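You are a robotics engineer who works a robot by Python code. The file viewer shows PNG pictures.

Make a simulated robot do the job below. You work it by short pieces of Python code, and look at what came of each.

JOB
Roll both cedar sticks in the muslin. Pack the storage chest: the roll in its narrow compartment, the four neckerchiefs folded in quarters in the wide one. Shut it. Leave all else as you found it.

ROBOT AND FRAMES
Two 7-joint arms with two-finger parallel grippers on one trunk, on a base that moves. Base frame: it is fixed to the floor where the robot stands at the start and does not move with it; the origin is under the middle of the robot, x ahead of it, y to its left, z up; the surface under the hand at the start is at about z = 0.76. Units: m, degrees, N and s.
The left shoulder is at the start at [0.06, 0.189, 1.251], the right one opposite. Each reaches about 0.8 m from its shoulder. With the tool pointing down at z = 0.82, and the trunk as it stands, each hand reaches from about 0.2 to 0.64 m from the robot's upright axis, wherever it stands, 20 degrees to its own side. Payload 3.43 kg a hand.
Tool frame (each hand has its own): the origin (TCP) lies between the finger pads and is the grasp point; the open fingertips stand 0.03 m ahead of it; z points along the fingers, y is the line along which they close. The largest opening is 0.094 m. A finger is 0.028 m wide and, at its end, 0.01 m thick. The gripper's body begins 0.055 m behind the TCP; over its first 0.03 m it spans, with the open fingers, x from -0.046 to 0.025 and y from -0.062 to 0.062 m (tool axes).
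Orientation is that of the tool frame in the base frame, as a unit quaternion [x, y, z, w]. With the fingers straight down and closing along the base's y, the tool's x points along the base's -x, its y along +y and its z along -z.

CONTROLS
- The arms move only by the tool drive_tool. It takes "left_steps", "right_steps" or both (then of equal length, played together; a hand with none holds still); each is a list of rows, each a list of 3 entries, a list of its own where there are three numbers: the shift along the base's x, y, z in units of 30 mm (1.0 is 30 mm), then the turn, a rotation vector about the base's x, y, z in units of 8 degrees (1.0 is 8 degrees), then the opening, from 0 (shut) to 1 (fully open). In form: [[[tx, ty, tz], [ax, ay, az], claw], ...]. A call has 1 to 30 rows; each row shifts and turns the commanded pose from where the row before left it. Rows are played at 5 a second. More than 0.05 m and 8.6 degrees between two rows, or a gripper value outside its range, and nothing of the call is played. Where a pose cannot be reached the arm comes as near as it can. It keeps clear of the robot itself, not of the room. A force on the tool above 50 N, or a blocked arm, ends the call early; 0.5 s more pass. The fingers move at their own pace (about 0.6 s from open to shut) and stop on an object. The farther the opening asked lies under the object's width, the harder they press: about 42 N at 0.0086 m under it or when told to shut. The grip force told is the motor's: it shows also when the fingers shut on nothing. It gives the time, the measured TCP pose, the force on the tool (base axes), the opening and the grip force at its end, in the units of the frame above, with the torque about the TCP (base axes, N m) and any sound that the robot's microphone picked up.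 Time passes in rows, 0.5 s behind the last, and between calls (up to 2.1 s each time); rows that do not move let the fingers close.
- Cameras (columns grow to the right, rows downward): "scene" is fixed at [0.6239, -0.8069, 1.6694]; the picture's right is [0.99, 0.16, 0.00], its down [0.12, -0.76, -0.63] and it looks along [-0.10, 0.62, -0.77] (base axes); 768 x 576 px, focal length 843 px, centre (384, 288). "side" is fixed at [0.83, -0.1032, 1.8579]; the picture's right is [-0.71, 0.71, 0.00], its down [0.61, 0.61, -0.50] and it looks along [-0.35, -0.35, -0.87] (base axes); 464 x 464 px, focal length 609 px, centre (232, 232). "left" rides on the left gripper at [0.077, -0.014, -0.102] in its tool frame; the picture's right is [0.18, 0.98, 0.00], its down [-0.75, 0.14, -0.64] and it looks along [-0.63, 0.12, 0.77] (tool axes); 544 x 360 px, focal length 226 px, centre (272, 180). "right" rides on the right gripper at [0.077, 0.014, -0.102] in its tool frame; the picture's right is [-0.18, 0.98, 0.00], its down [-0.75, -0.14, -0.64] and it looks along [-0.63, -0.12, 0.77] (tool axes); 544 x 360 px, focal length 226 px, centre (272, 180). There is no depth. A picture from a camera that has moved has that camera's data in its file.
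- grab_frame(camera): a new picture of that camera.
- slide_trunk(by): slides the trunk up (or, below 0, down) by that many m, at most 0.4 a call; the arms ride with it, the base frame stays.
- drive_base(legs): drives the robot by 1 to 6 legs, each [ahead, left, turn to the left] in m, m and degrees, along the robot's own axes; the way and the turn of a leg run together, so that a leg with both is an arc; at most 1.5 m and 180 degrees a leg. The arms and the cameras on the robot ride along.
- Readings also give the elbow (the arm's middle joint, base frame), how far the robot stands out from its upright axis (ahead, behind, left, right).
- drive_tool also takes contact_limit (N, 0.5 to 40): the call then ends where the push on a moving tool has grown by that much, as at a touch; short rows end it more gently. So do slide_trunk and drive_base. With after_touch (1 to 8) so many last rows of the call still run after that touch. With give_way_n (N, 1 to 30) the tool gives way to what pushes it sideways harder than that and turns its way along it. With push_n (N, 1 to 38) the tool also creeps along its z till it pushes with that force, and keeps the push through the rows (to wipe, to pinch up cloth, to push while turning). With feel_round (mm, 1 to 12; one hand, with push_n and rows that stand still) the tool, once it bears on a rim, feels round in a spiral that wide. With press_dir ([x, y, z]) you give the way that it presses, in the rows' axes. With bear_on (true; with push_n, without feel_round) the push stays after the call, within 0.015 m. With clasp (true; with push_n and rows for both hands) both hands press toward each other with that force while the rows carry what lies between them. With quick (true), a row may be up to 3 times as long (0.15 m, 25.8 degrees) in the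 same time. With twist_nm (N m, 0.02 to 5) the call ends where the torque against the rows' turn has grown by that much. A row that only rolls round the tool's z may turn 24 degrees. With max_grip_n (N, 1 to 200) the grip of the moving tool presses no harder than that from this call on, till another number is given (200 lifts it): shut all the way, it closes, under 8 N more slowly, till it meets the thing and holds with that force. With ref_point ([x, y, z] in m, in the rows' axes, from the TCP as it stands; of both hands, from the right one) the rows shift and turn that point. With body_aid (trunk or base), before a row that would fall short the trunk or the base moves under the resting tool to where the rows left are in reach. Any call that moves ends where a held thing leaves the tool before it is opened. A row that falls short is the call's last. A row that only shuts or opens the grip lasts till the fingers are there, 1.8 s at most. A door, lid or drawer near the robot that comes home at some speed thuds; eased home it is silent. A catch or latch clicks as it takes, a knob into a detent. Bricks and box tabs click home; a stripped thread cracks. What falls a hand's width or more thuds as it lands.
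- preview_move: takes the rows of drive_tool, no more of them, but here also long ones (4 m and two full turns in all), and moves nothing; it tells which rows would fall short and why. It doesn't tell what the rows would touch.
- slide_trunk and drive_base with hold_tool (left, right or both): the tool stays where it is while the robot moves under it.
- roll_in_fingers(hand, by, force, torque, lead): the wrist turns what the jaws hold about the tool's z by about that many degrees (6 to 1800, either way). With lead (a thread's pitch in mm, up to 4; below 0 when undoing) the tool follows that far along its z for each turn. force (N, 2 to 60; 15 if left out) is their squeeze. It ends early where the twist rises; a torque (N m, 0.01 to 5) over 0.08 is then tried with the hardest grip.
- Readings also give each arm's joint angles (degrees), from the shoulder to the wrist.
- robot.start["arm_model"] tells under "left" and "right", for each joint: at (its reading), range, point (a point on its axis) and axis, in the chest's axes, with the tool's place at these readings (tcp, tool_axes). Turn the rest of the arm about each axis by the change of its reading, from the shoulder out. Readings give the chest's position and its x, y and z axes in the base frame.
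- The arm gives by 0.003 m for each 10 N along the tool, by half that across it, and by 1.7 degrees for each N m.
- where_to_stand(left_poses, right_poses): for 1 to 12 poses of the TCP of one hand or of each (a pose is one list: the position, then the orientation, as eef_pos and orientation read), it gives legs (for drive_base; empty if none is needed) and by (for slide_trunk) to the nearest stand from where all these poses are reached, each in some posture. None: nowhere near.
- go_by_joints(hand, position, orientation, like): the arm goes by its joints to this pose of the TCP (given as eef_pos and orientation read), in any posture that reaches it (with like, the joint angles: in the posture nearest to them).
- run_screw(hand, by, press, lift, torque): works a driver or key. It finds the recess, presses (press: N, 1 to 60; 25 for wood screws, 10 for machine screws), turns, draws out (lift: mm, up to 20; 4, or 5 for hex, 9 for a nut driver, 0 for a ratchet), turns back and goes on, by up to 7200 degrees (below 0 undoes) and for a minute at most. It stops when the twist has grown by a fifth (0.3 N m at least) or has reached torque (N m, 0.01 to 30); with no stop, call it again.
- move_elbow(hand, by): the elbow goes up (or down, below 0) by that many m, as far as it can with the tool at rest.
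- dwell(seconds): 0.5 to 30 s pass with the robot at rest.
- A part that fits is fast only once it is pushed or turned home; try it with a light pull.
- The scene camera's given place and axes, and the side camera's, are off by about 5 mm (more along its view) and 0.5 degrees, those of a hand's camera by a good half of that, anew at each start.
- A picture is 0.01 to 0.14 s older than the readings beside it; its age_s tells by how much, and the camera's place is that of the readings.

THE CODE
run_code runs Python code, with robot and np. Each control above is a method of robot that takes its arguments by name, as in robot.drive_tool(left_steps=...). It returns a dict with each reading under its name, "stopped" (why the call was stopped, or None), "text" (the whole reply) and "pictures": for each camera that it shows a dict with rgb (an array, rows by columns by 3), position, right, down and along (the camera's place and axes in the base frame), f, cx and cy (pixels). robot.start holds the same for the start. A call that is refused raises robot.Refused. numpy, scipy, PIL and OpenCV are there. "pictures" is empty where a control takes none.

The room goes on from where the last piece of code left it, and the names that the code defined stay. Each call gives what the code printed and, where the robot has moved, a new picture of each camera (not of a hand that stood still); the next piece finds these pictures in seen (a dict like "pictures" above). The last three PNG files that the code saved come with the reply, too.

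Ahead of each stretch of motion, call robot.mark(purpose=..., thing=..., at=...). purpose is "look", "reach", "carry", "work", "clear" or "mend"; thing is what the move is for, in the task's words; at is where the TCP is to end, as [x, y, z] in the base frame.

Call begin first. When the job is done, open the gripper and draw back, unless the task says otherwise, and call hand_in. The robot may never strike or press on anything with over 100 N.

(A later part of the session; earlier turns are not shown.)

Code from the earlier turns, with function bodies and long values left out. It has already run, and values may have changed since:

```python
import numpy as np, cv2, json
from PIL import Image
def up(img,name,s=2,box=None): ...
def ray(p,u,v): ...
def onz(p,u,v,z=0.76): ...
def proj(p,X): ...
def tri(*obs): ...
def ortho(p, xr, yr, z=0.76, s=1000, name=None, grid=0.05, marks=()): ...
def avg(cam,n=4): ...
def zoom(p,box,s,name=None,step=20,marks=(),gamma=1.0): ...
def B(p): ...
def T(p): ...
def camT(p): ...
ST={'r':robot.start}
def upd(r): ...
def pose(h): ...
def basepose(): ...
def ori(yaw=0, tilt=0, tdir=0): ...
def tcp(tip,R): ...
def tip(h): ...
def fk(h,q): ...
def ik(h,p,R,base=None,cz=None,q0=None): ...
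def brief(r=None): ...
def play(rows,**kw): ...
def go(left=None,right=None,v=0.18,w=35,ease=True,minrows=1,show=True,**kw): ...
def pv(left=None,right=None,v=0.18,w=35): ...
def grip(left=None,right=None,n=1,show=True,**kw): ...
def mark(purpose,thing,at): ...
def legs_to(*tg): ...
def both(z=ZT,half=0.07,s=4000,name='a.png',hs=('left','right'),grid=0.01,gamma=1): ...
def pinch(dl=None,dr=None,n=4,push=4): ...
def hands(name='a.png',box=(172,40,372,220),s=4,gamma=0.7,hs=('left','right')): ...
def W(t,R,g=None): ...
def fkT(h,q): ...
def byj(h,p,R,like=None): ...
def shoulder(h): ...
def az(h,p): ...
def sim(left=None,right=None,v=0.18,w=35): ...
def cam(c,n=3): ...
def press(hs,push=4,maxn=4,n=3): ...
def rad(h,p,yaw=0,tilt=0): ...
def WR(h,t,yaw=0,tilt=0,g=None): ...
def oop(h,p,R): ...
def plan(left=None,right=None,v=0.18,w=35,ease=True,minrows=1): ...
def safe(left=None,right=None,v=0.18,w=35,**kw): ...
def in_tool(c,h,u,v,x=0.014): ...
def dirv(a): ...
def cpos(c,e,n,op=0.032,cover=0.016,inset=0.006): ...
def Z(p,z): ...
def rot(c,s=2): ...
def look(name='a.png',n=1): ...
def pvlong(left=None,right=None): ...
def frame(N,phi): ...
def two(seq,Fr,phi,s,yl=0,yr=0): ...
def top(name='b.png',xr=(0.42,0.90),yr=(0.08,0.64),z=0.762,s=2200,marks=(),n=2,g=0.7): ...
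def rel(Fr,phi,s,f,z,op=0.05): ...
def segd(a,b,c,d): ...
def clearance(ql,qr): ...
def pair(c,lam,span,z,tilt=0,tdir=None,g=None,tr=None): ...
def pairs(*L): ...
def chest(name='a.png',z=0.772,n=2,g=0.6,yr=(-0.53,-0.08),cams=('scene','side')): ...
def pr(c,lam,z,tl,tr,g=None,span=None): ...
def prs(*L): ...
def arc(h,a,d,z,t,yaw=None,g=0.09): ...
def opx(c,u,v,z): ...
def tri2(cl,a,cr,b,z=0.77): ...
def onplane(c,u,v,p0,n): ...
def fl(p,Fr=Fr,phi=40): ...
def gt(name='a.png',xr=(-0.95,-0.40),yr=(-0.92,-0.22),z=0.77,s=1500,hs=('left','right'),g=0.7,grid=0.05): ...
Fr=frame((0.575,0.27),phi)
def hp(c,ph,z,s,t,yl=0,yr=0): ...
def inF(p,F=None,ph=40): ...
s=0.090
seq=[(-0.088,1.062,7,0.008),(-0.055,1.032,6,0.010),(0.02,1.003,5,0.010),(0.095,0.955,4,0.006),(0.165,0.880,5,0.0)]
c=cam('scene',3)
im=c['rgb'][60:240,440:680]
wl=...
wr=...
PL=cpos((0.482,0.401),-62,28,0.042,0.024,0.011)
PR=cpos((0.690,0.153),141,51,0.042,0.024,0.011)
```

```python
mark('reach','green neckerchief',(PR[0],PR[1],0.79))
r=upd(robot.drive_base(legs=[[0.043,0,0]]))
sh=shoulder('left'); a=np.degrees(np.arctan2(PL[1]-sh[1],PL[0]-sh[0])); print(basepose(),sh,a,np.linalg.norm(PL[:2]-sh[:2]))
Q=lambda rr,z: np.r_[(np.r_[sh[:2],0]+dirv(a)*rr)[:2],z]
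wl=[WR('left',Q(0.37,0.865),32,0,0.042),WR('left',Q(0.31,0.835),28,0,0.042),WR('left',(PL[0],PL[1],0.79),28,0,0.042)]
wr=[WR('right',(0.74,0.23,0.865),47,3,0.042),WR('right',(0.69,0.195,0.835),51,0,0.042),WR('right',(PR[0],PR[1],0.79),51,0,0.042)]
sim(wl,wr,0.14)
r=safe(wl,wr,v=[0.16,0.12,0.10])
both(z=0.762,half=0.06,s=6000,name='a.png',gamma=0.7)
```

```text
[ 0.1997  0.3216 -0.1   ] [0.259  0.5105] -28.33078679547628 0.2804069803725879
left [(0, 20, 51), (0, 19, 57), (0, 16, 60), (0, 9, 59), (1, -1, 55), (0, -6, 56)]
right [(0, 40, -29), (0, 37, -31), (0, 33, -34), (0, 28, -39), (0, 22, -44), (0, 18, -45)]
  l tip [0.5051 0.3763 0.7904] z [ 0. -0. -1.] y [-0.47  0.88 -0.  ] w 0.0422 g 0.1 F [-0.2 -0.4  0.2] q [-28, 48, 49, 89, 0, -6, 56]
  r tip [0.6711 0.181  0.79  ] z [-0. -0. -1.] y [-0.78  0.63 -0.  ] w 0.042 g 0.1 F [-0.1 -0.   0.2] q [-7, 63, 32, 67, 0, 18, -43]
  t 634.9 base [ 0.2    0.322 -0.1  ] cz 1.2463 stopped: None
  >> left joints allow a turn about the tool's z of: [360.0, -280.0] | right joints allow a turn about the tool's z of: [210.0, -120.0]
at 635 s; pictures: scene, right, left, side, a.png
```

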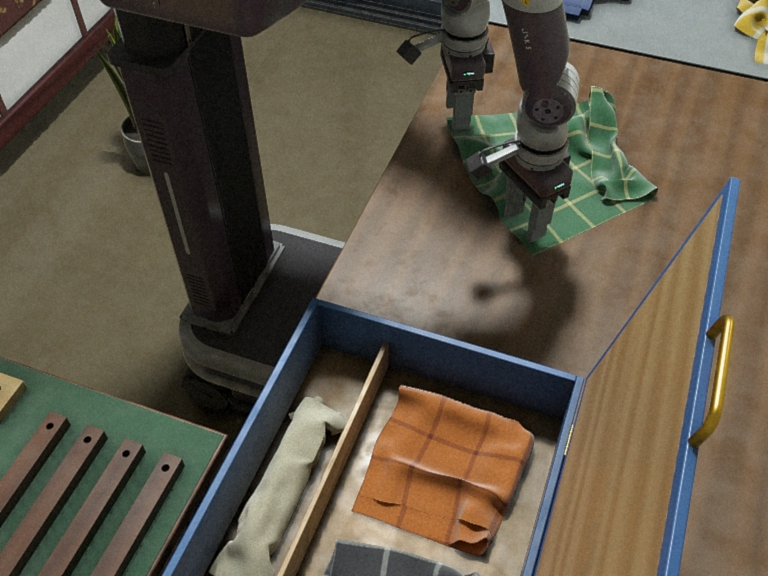

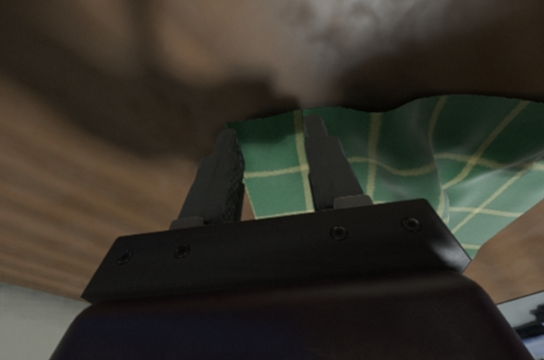

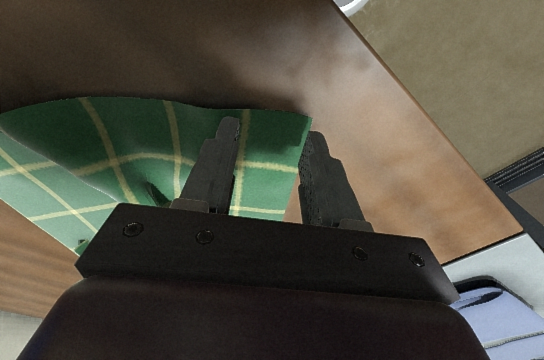

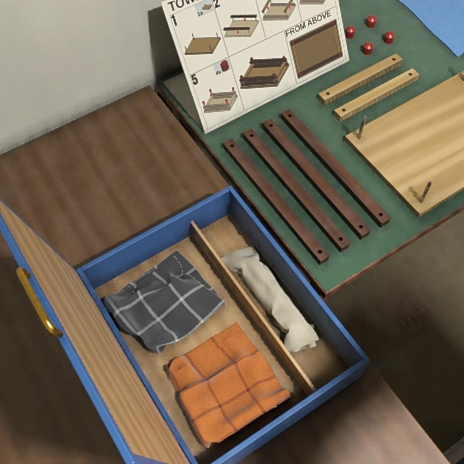

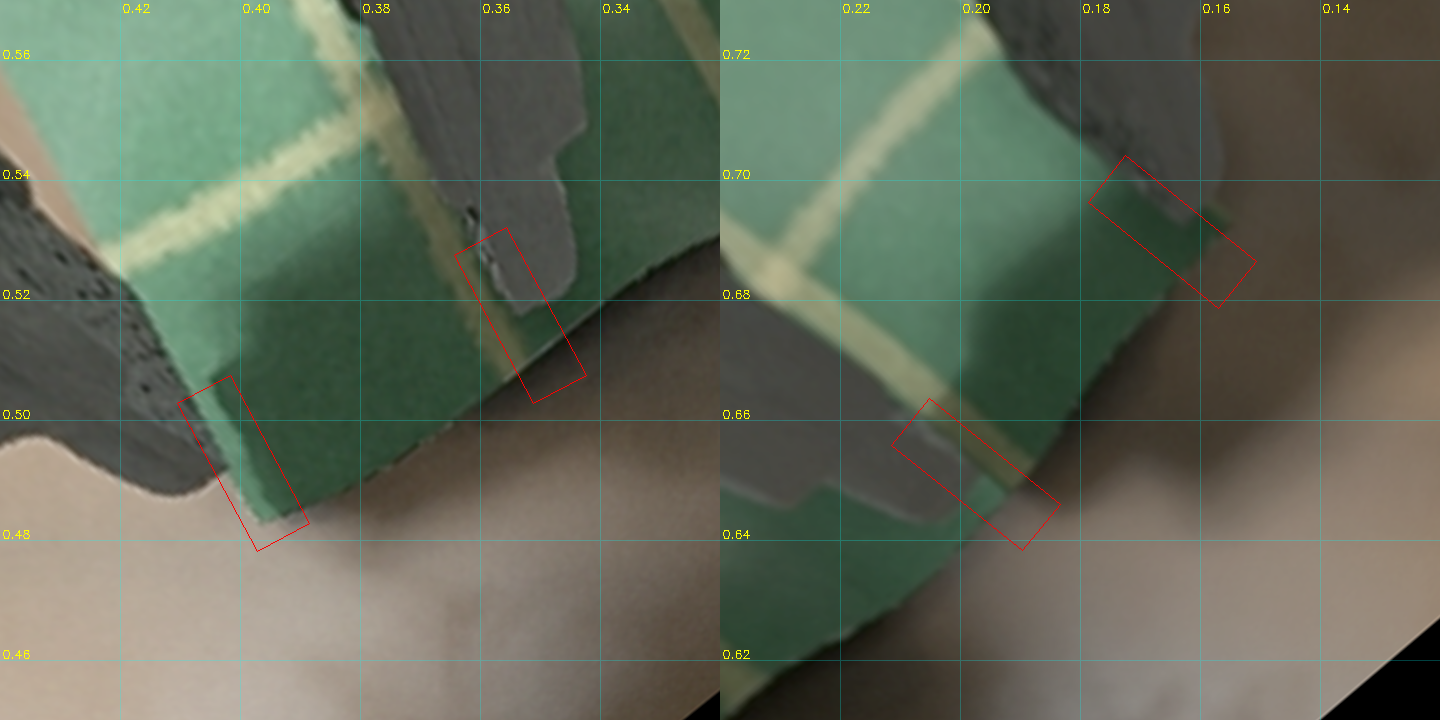

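```python
PL2=PL+dirv(-62)*0.003+dirv(28)*0.001; PR2=PR+dirv(51)*0.003
r=safe([WR('left',(PL2[0],PL2[1],0.763),28,0,0.042)],[WR('right',(PR2[0],PR2[1],0.767),51,0,0.042)],v=0.06,show=False)
r=press(['left','right'],push=10,maxn=3)
if min(T(r['right_force'])[2],T(r['left_force'])[2])>4:
    r=pinch(dirv(-62)*0.015,dirv(141)*0.015,push=10)
else: brief(r)
hands('b.png',box=(172,50,392,220),s=4,gamma=0.55)
```

```text
press [np.float64(11.8), np.float64(10.8)] [np.float64(0.7603), np.float64(0.7637)]
  l tip [0.5146 0.363  0.7604] z [-0.    0.01 -1.  ] y [-0.47  0.88  0.01] w 0.0023 g 7.7 F [-2.3  0.8 10.2] q [-30, 59, 41, 86, 3, -5, 55]
  r tip [0.6638 0.1924 0.7634] z [ 0.01  0.01 -1.  ] y [-0.77  0.63 -0.  ] w 0.0021 g 41.6 F [ 1.7 -0.1  9.2] q [-9, 68, 32, 64, 1, 16, -43]
  t 638.1 base [ 0.2    0.322 -0.1  ] cz 1.2471 stopped: None
  >> left joints allow a turn about the tool's z of: [230.0, -270.0] | right joints allow a turn about the tool's z of: [210.0, -130.0]
at 638 s; pictures: scene, right, left, side, b.png
```

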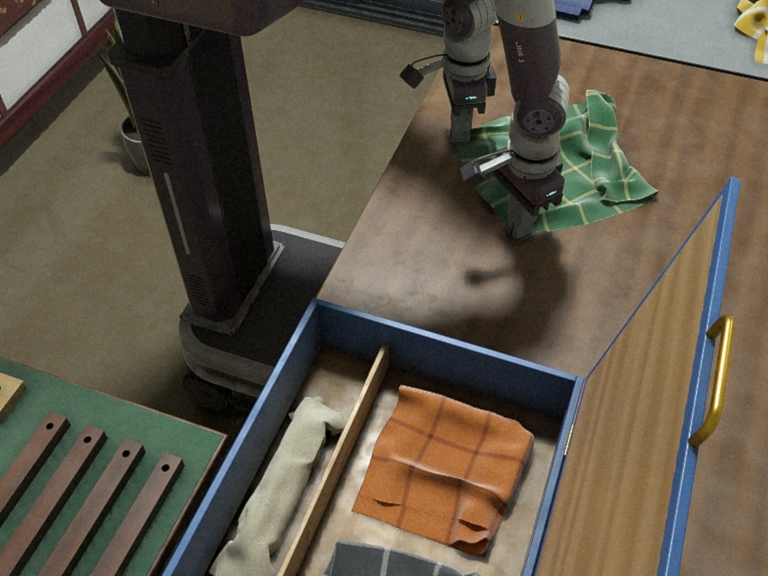

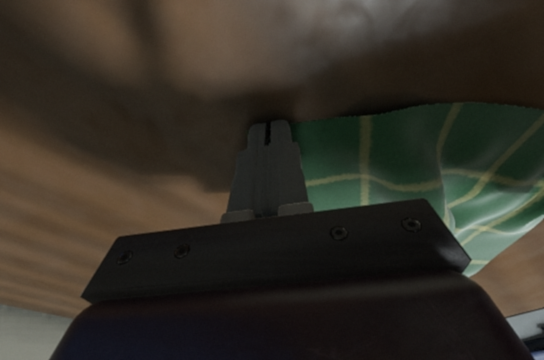

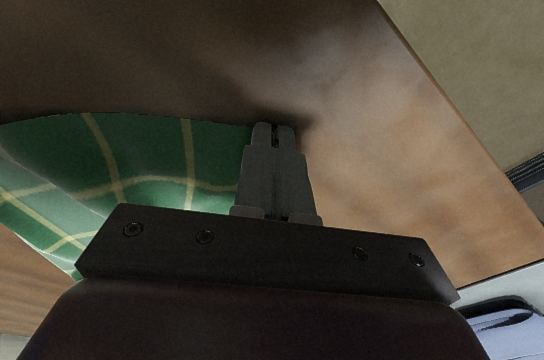

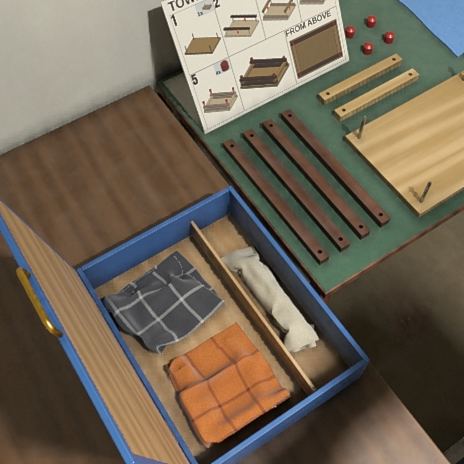

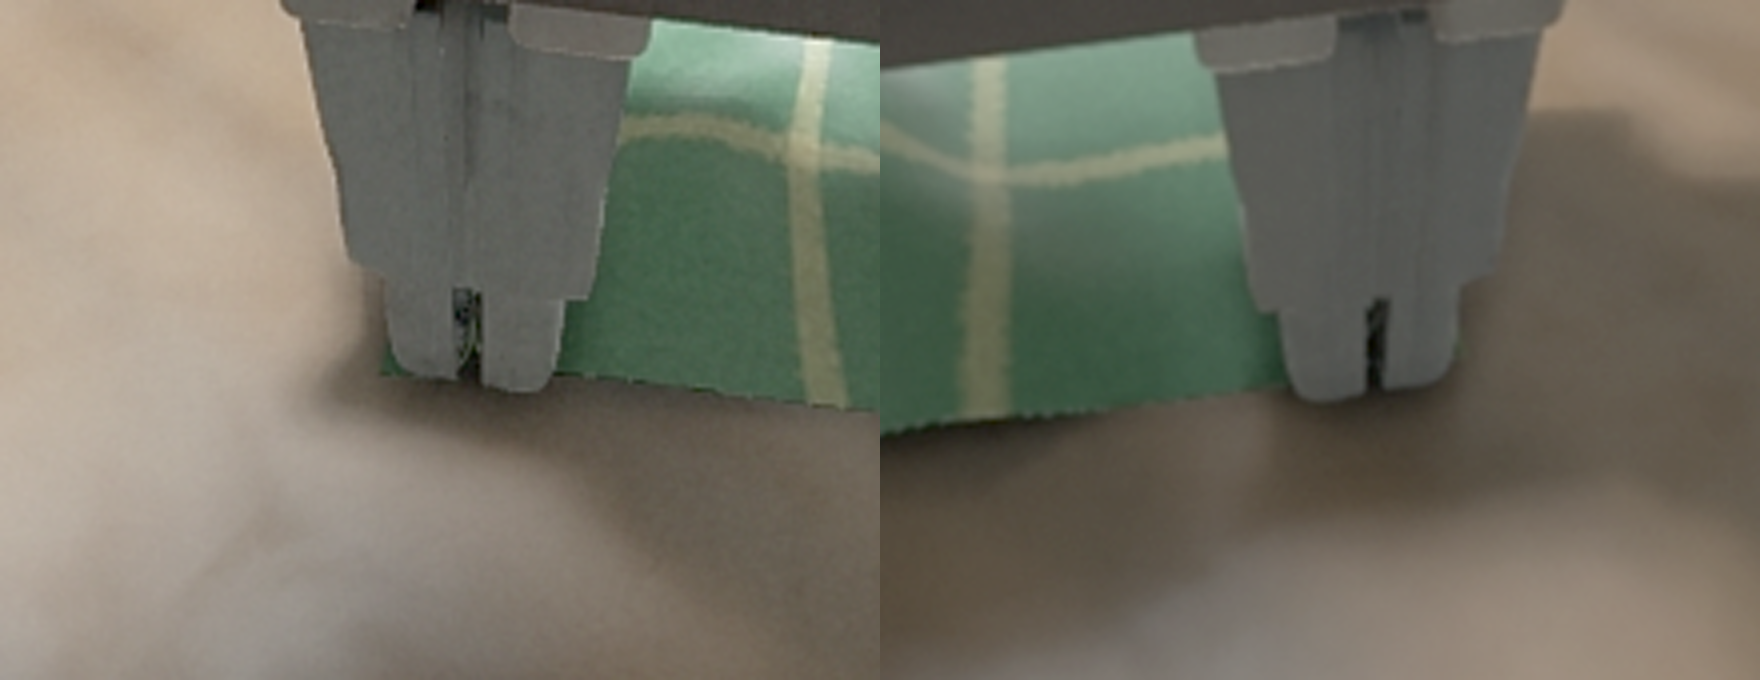

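```python
phi=40; Fr=frame((0.60,0.27),phi)
sh=shoulder('left'); tl=tip('left'); tr=tip('right'); a=np.degrees(np.arctan2(tl[1]-sh[1],tl[0]-sh[0]))
d=dirv(a)
wl=[WR('left',np.r_[(tl+d*0.012)[:2],0.84],32,3,0.0),WR('left',np.r_[(tl+d*0.02)[:2],0.93],36,6,0.0),WR('left',Fr(-0.02,0.113,1.09),40,8,0.0),WR('left',Fr(-0.07,0.113,1.14),40,9,0.0)]
wr=[WR('right',np.r_[(tr+d*0.012)[:2],0.842],47,2,0.0),WR('right',np.r_[(tr+d*0.02)[:2],0.93],43,4,0.0),WR('right',Fr(-0.02,-0.113,1.09),40,7,0.0),WR('right',Fr(-0.07,-0.113,1.14),40,8,0.0)]
print([round(np.linalg.norm((x[0]+x[1][:,2]*0.03)-(y[0]+y[1][:,2]*0.03)),3) for x,y in zip(wl,wr)])
sim(wl,wr,0.14)
mark('carry','green neckerchief',Fr(-0.07,-0.118,1.14))
r=safe(wl,wr,v=[0.10,0.15,0.16,0.09])
r=go([WR('left',Fr(-0.07,0.126,1.14),40,9,0.0)],[WR('right',Fr(-0.07,-0.126,1.14),40,8,0.0)],v=0.02,contact_limit=1.5)
print(np.linalg.norm(tip('left')-tip('right')))
c=cam('scene',2)
im=c['rgb'][0:260,380:640]
Image.fromarray(cv2.resize((255*(im/255.)**0.6).astype(np.uint8),None,fx=4,fy=4,interpolation=cv2.INTER_CUBIC)).save('a.png')
```

```text
[np.float64(0.227), np.float64(0.227), np.float64(0.226), np.float64(0.226)]
left [(1, -5, 59), (0, -4, 62), (1, -2, 64), (0, 4, 68), (0, 12, 69), (0, 20, 72), (0, 28, 76), (0, 33, 83)]
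right [(1, 16, -42), (0, 18, -39), (0, 20, -37), (0, 24, -36), (0, 28, -35), (0, 33, -35), (0, 37, -36), (0, 38, -39)]
  l tip [0.4742 0.3108 1.136 ] z [ 0.12 -0.11 -0.99] y [-0.63  0.76 -0.16] w 0.0023 g 7.5 F [-0.4 -0.6 -0.3] q [-42, -8, 22, 125, 0, 32, 83]
  r tip [0.6164 0.1379 1.1363] z [ 0.13  0.   -0.99] y [-0.65  0.76 -0.08] w 0.0021 g 42.7 F [-0.1  0.2  0. ] q [-2, 2, 25, 107, 0, 39, -39]
  t 642.1 base [ 0.2    0.322 -0.1  ] cz 1.247 stopped: None
  >> left joints allow a turn about the tool's z of: [250.0, -90.0] | right joints allow a turn about the tool's z of: [210.0, -130.0]
  l tip [0.4657 0.3209 1.1404] z [ 0.11 -0.11 -0.99] y [-0.63  0.76 -0.16] w 0.0023 g 7.4 F [ 0.7 -1.8 -0.2] q [-42, -8, 19, 129, 1, 31, 81]
  r tip [0.6274 0.1297 1.1399] z [ 0.14 -0.   -0.99] y [-0.63  0.77 -0.09] w 0.0021 g 42.2 F [-1.5  1.5  0.1] q [0, 2, 28, 102, 0, 40, -40]
  t 643.9 base [ 0.2    0.322 -0.1  ] cz 1.2503 stopped: stopped in row 5 (left hand): the force on the tool changed by as much as was asked; the commanded pose now lies on the row's line, as far along as the tool got
  >> left joints allow a turn about the tool's z of: [250.0, -90.0] | right joints allow a turn about the tool's z of: [210.0, -130.0] | stopped in row 5 (left hand): the force on the tool changed by as much as was asked; the commanded pose now lies on the row's line, as far along as the tool got
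0.2503792367902289
at 644 s; pictures: scene, right, left, side, a.png
```

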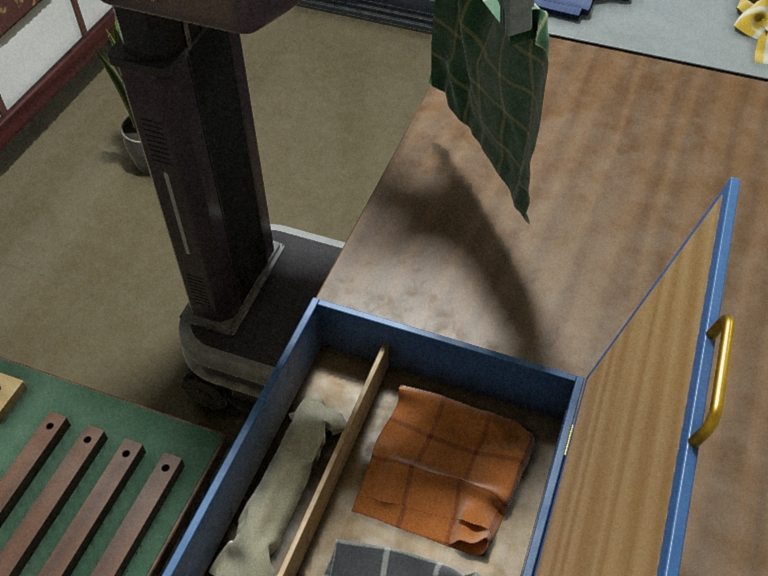

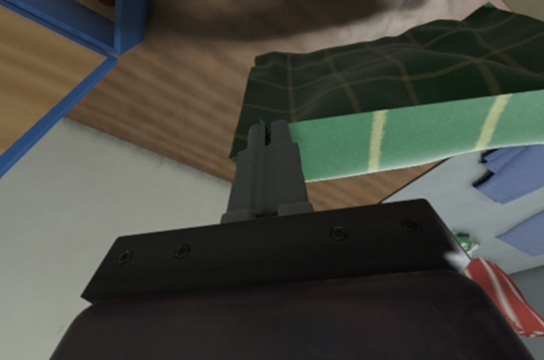

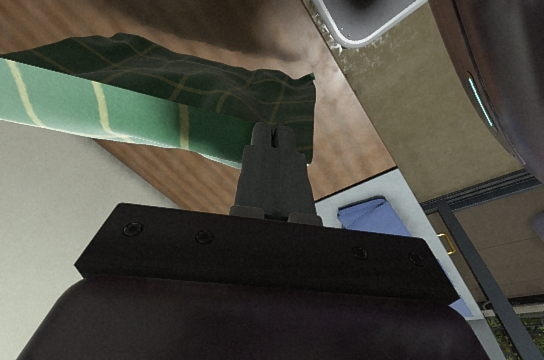

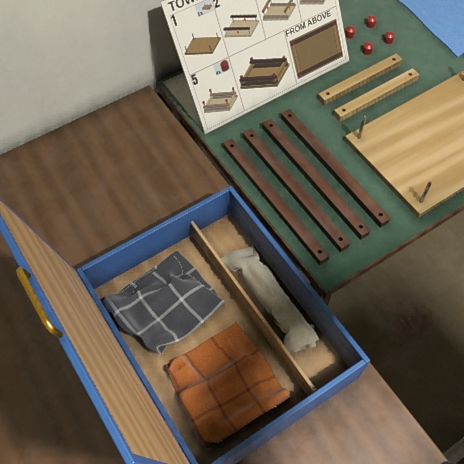

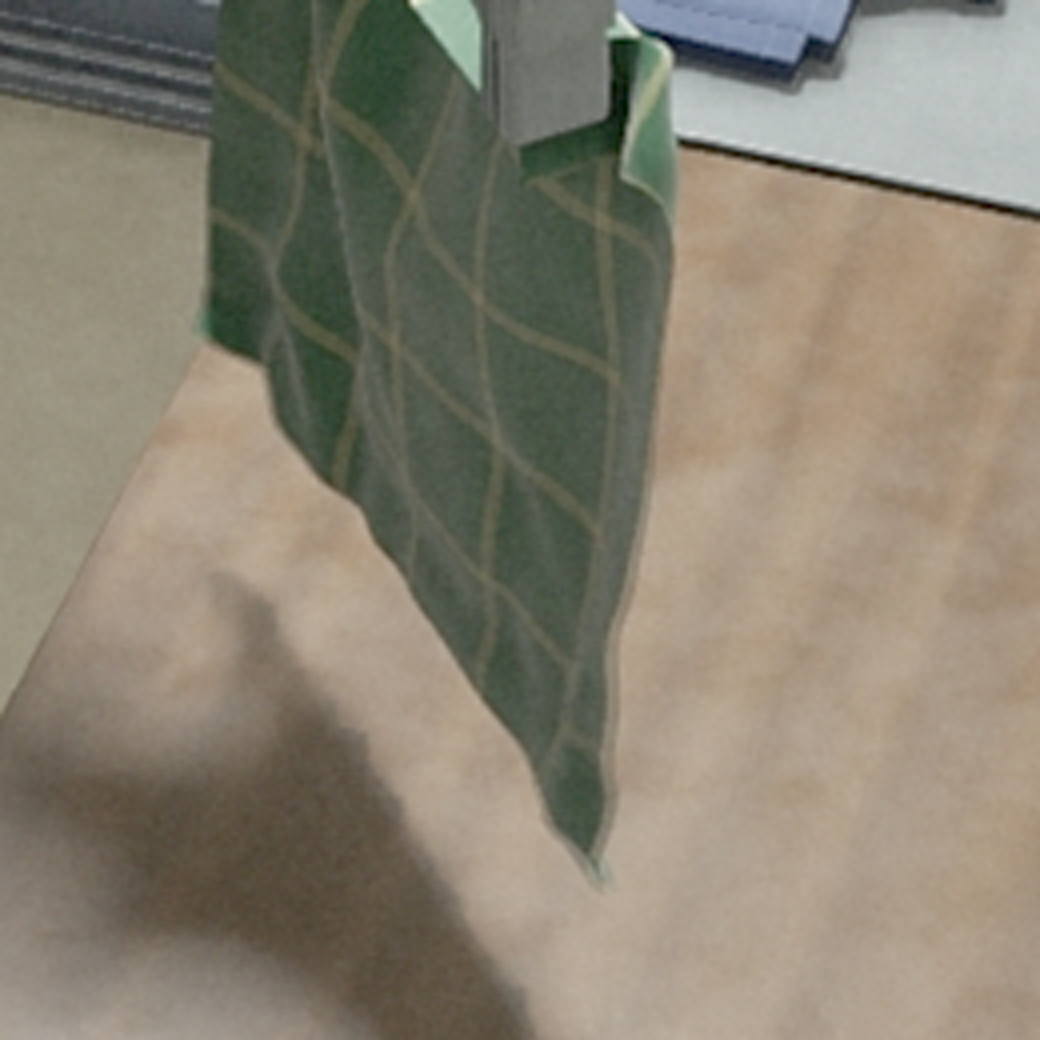

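```python
cs,cl,cr=cam('scene'),cam('left'),cam('right')
A=tri((cs,530,221),(cl,120,33),(cr,258,55)); Bc=tri((cs,431,84),(cl,314,75),(cr,490,4))
print(A,Bc); print(inF(A[0]),inF(Bc[0]))
```

```text
(array([0.6781, 0.1097, 0.8711]), [0.0023, 0.002, 0.0027]) (array([0.4632, 0.3588, 0.8553]), [0.0003, 0.0008, 0.0011])
[-0.043 -0.173  0.871] [-0.048  0.156  0.855]
at 646 s; pictures: none, as the robot has not moved
```

```python
s=0.1225
seq=[(-0.066,1.064,8,0.003),(-0.04,1.034,7,0.004),(0.028,1.004,5,0.004),(0.098,0.958,4,0.002),(0.162,0.888,5,0.0)]
wl=[WR('left',Fr(f,s,z+d),40,t) for f,z,t,d in seq]; wr=[WR('right',Fr(f,-s,z-d),40,t+(2 if f>0.1 else 0)) for f,z,t,d in seq]
mark('work','green neckerchief',Fr(0.162,-s,0.888))
r=safe(wl,wr,v=[0.09,0.09,0.12,0.12,0.10])
top(xr=(0.42,0.86),yr=(0.08,0.58),s=2400)
```

```text
l tip [0.646  0.4688 0.8879] z [ 0.09 -0.01 -1.  ] y [-0.64  0.77 -0.06] w 0.0023 g 7.5 F [-0.4 -0.6  0. ] q [-6, 44, 28, 94, -1, 8, 47]
  r tip [0.8026 0.2806 0.8878] z [ 0.12  0.03 -0.99] y [-0.64  0.77 -0.05] w 0.0021 g 42.0 F [-0.3  0.1  0. ] q [-16, 70, 17, 45, 0, 41, -24]
  t 650.7 base [ 0.2    0.322 -0.1  ] cz 1.2519 stopped: None
  >> left joints allow a turn about the tool's z of: [220.0, -120.0] | right joints allow a turn about the tool's z of: [190.0, -140.0]
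at 651 s; pictures: scene, right, left, side, b.png
```

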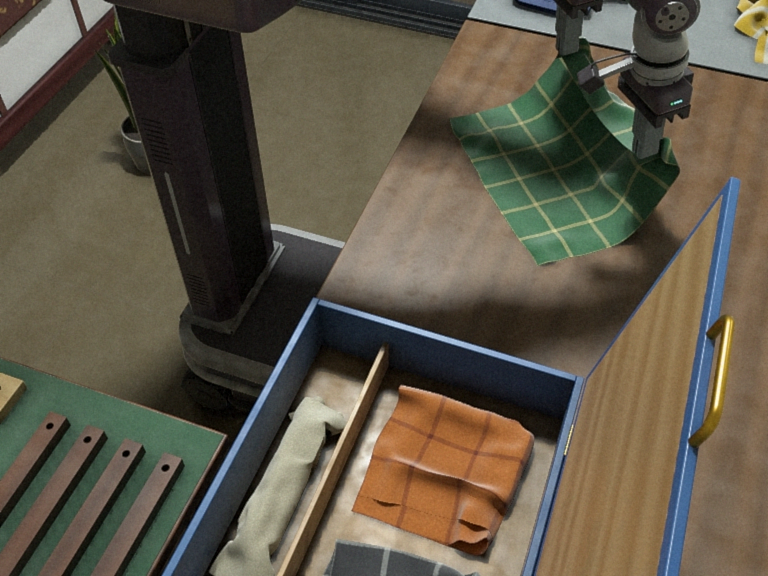

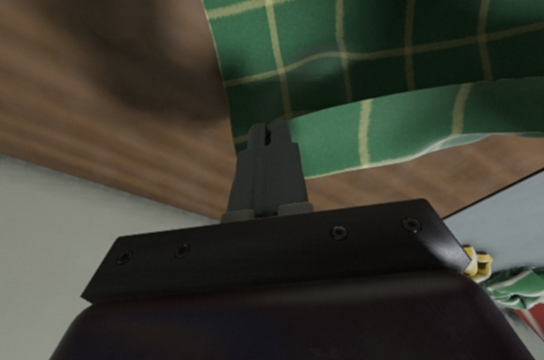

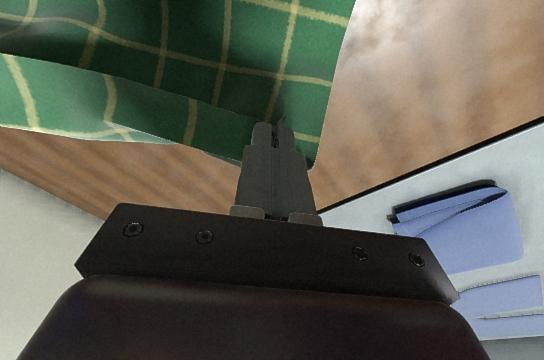

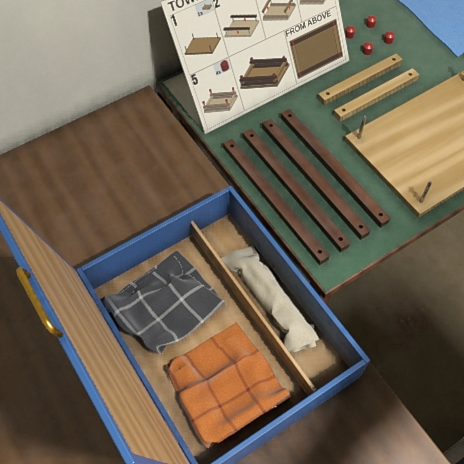

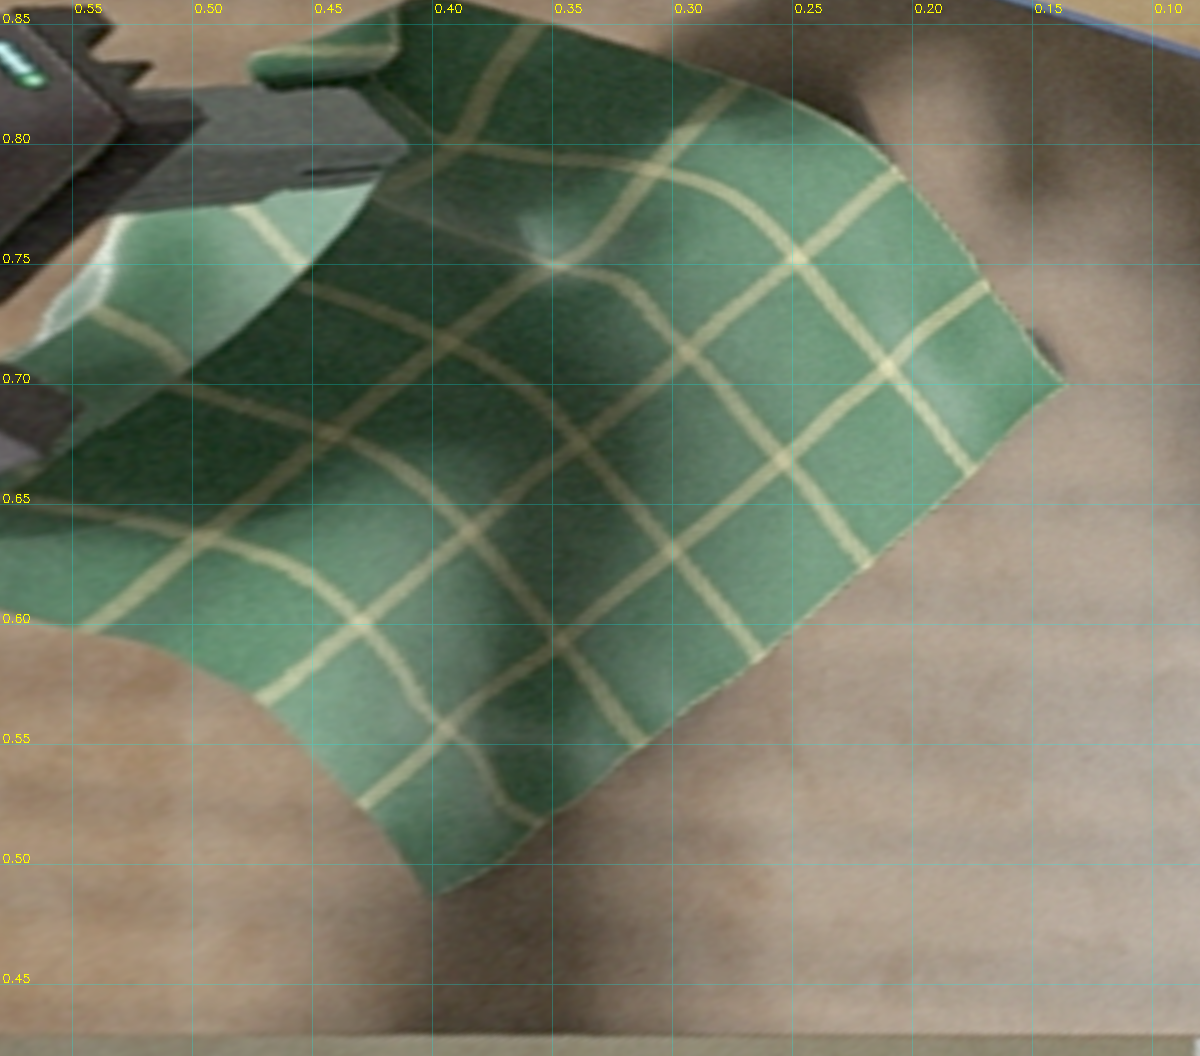

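```python
phi=39.1; F2=frame((0.593,0.2685),phi)
wl,wr=two([(0.115,0.882,0),(0.075,0.842,0),(0.041,0.795,0),(0.028,0.774,0)],F2,phi,s)
sim(wl,wr,0.1)
mark('work','green neckerchief',F2(0.028,-s,0.774))
r=safe(wl,wr,v=[0.10,0.10,0.09,0.05])
top(xr=(0.42,0.86),yr=(0.08,0.58),s=2400)
both(z=0.765,half=0.07,s=5000,name='a.png',gamma=0.7)
```

```text
left [(-1, 9, 50), (0, 8, 53), (-1, 3, 57), (2, -1, 58), (0, -4, 63), (0, -4, 64)]
right [(0, 41, -26), (0, 40, -27), (0, 34, -29), (0, 29, -30), (0, 24, -31), (0, 23, -32)]
  l tip [0.5376 0.3807 0.7737] z [ 0. -0. -1.] y [-0.63  0.77 -0.  ] w 0.0023 g 7.3 F [-0.5 -0.7  0. ] q [-24, 55, 45, 82, -2, -3, 66]
  r tip [0.6916 0.1902 0.774 ] z [ 0. -0. -1.] y [-0.63  0.77 -0.  ] w 0.0021 g 41.9 F [0.1 0.1 0.3] q [-8, 69, 31, 57, 0, 22, -31]
  t 653.9 base [ 0.2    0.322 -0.1  ] cz 1.252 stopped: None
  >> left joints allow a turn about the tool's z of: [360.0, -270.0] | right joints allow a turn about the tool's z of: [200.0, -140.0]
at 654 s; pictures: scene, right, left, side, b.png, a.png
```

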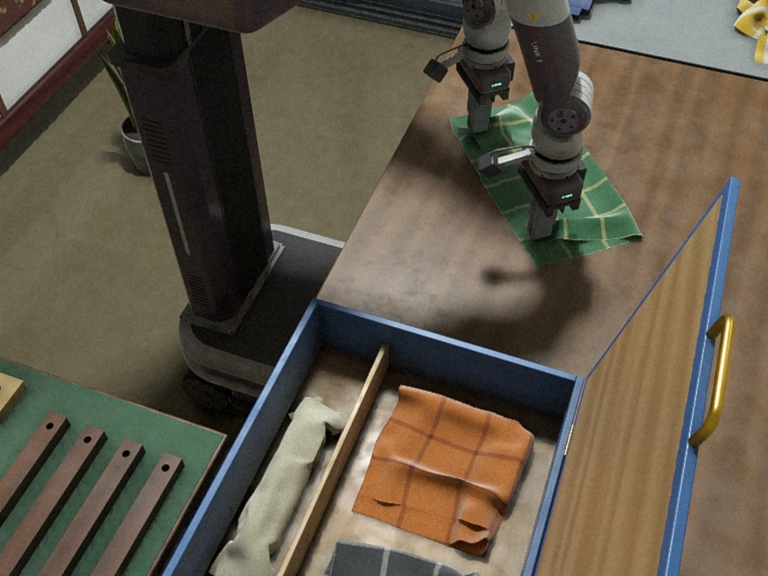

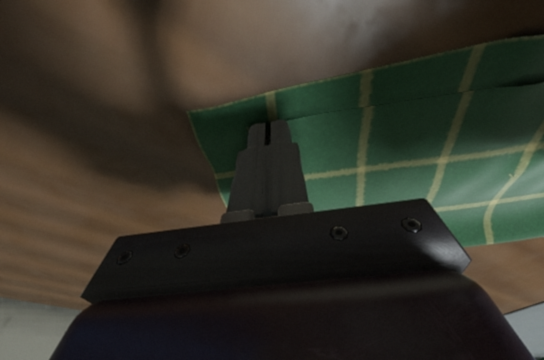

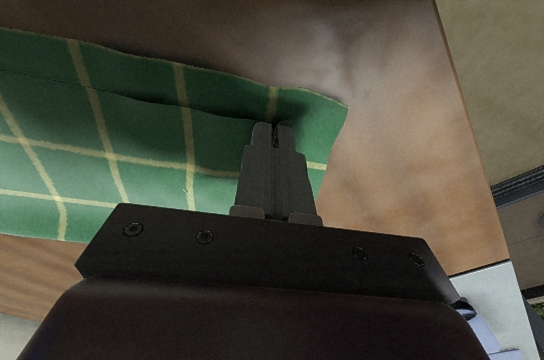

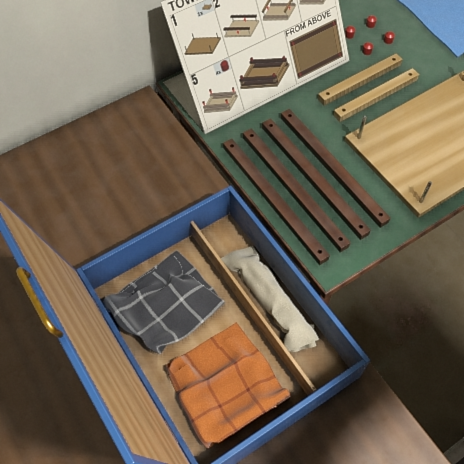

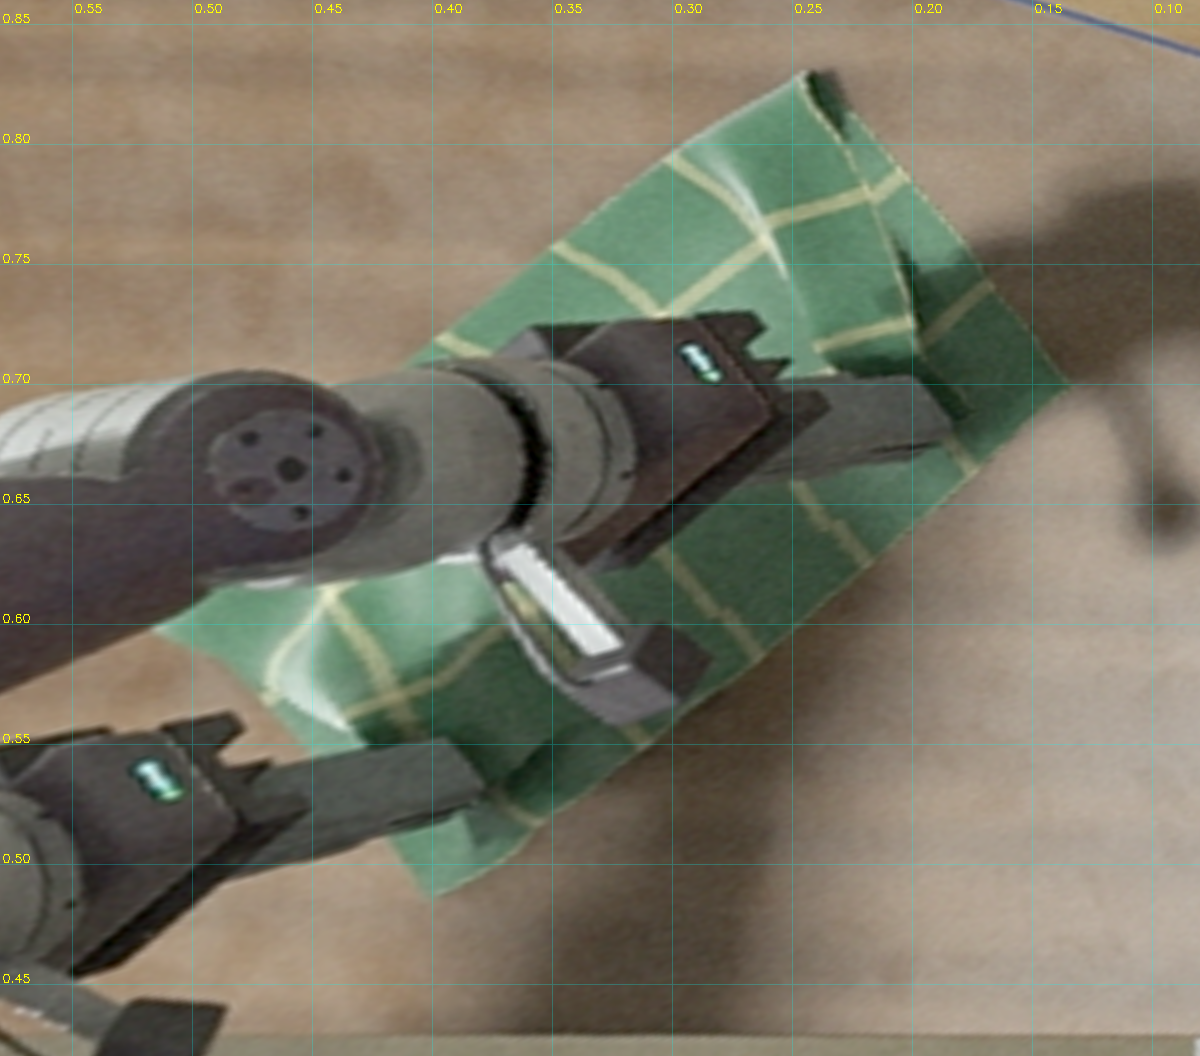

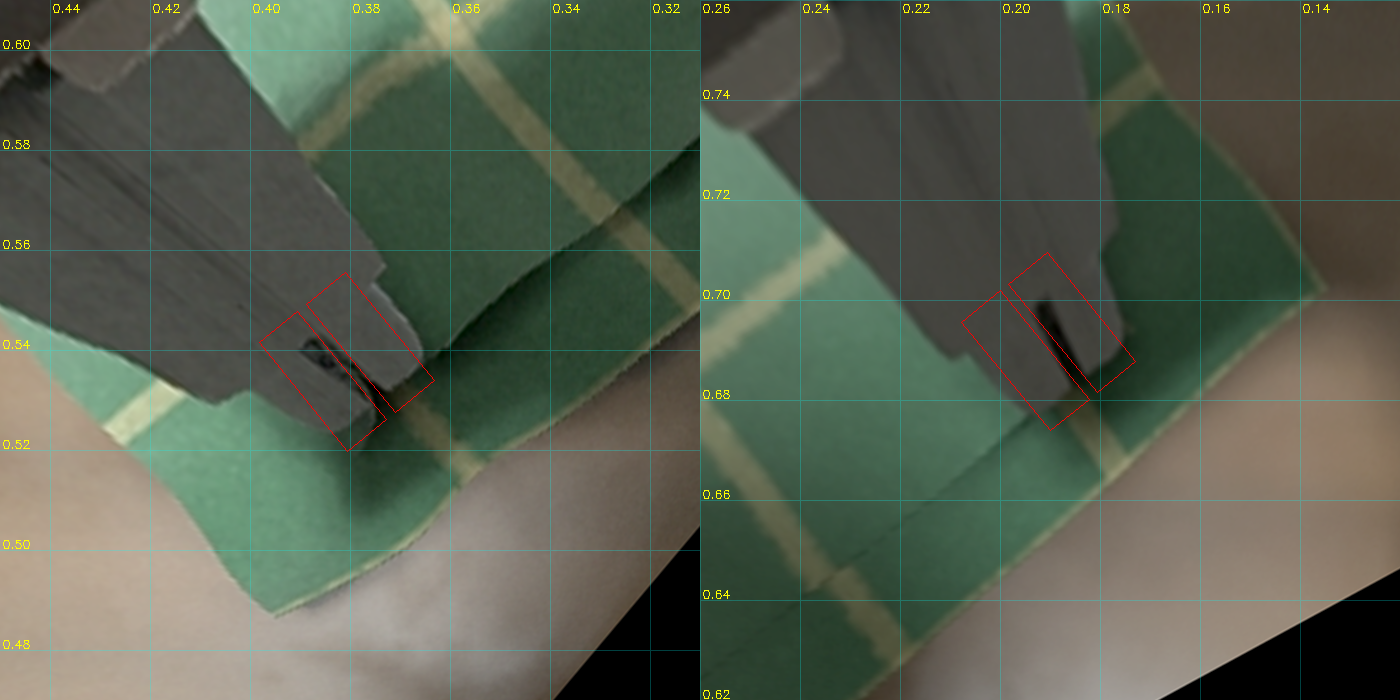

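```python
wl,wr=rel(F2,phi,s,0.028,0.774); wl=wl[1:]; wr=wr[1:]
wl[-1]=WR('left',F2(0.032,s+0.025,0.835),phi,5,0.05)
mark('clear','green neckerchief',F2(0.028,-s-0.025,0.844))
sim(wl,wr,[0.04,0.10])
r=safe(wl,wr,v=[0.04,0.10])
top(xr=(0.42,0.86),yr=(0.08,0.58),s=2400)
```

```text
left [(0, -4, 63), (0, -6, 62), (0, -10, 61), (0, -11, 61)]
right [(0, 25, -33), (0, 26, -34), (0, 26, -34), (0, 28, -34)]
  l tip [0.5249 0.4036 0.8354] z [ 0.08 -0.03 -1.  ] y [-0.63  0.77 -0.07] w 0.0504 g 0.0 F [-0.4 -0.6 -0.2] q [-21, 39, 51, 97, 0, -11, 61]
  r tip [0.7084 0.1718 0.8436] z [ 0.  0. -1.] y [-0.63  0.78 -0.  ] w 0.05 g 0.1 F [-0.   0.2  0.2] q [-6, 58, 31, 63, 0, 27, -34]
  t 655.9 base [ 0.2    0.322 -0.1  ] cz 1.2519 stopped: None
  >> left joints allow a turn about the tool's z of: [230.0, -110.0] | right joints allow a turn about the tool's z of: [200.0, -130.0]
at 656 s; pictures: scene, right, left, side, b.png
```

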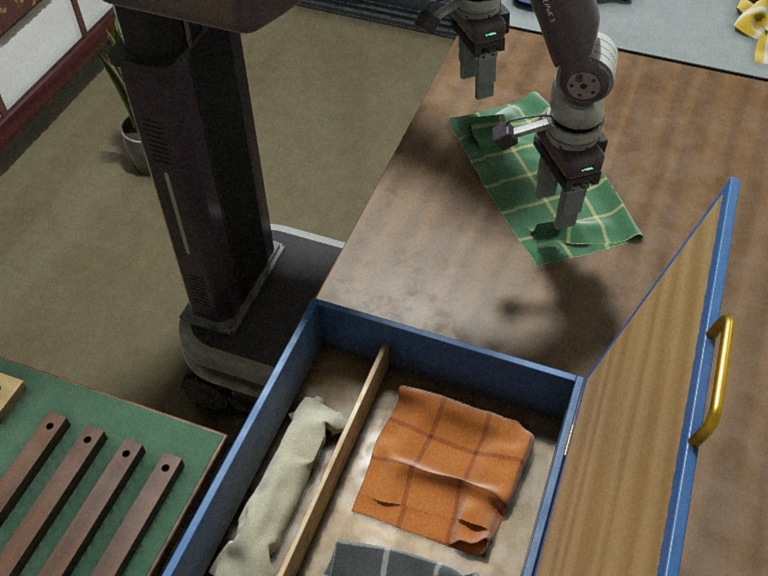

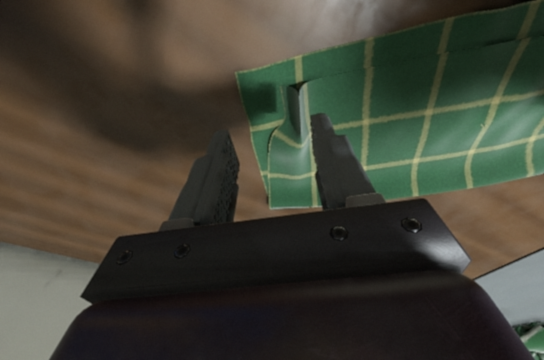

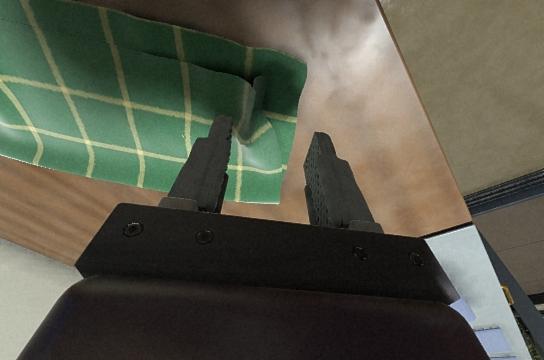

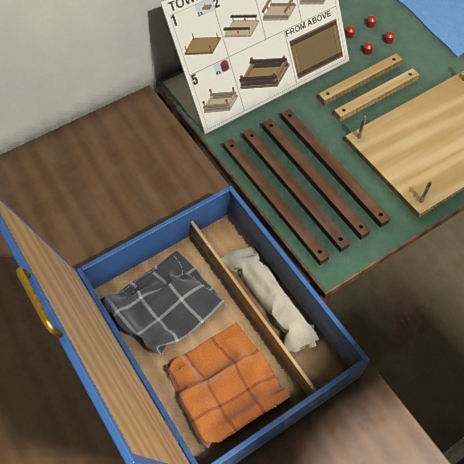

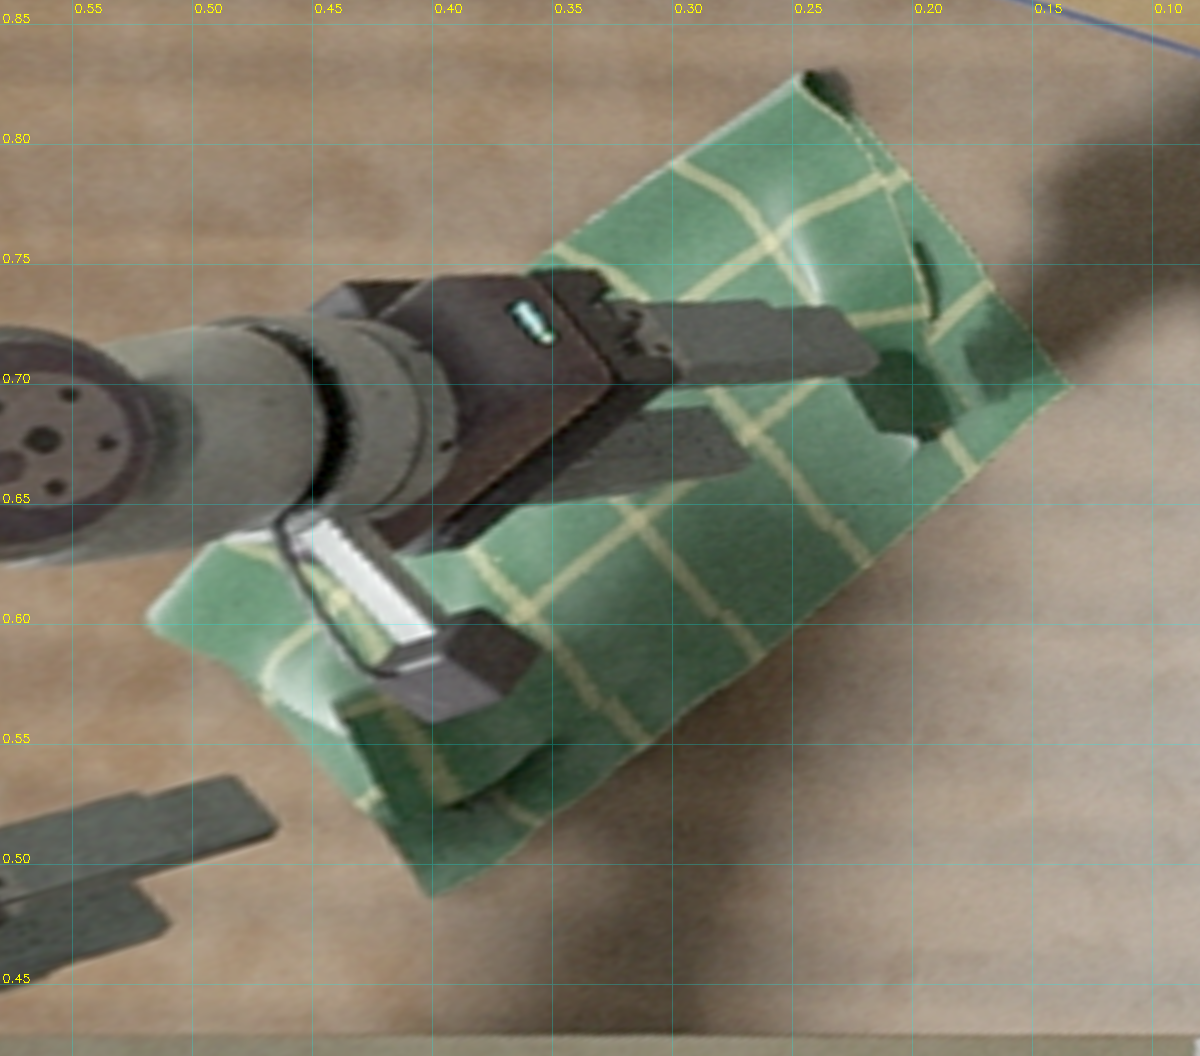

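```python
cl,cr=cam('left',3),cam('right',3)
for c in (cl,cr): c['rgb']=(255*(c['rgb']/255.)**0.6).astype(np.uint8)
a=ortho(cl,(0.47,0.63),(0.33,0.49),z=0.764,s=5000,grid=0.02); b=ortho(cr,(0.64,0.80),(0.11,0.27),z=0.764,s=5000,grid=0.02)
Image.fromarray(np.hstack([a[:799,:799],b[:799,:799]])).save('a.png')
hands('b.png',box=(182,40,372,220),s=5,gamma=0.55)
```

```text
at 656 s; pictures: a.png, b.png
```

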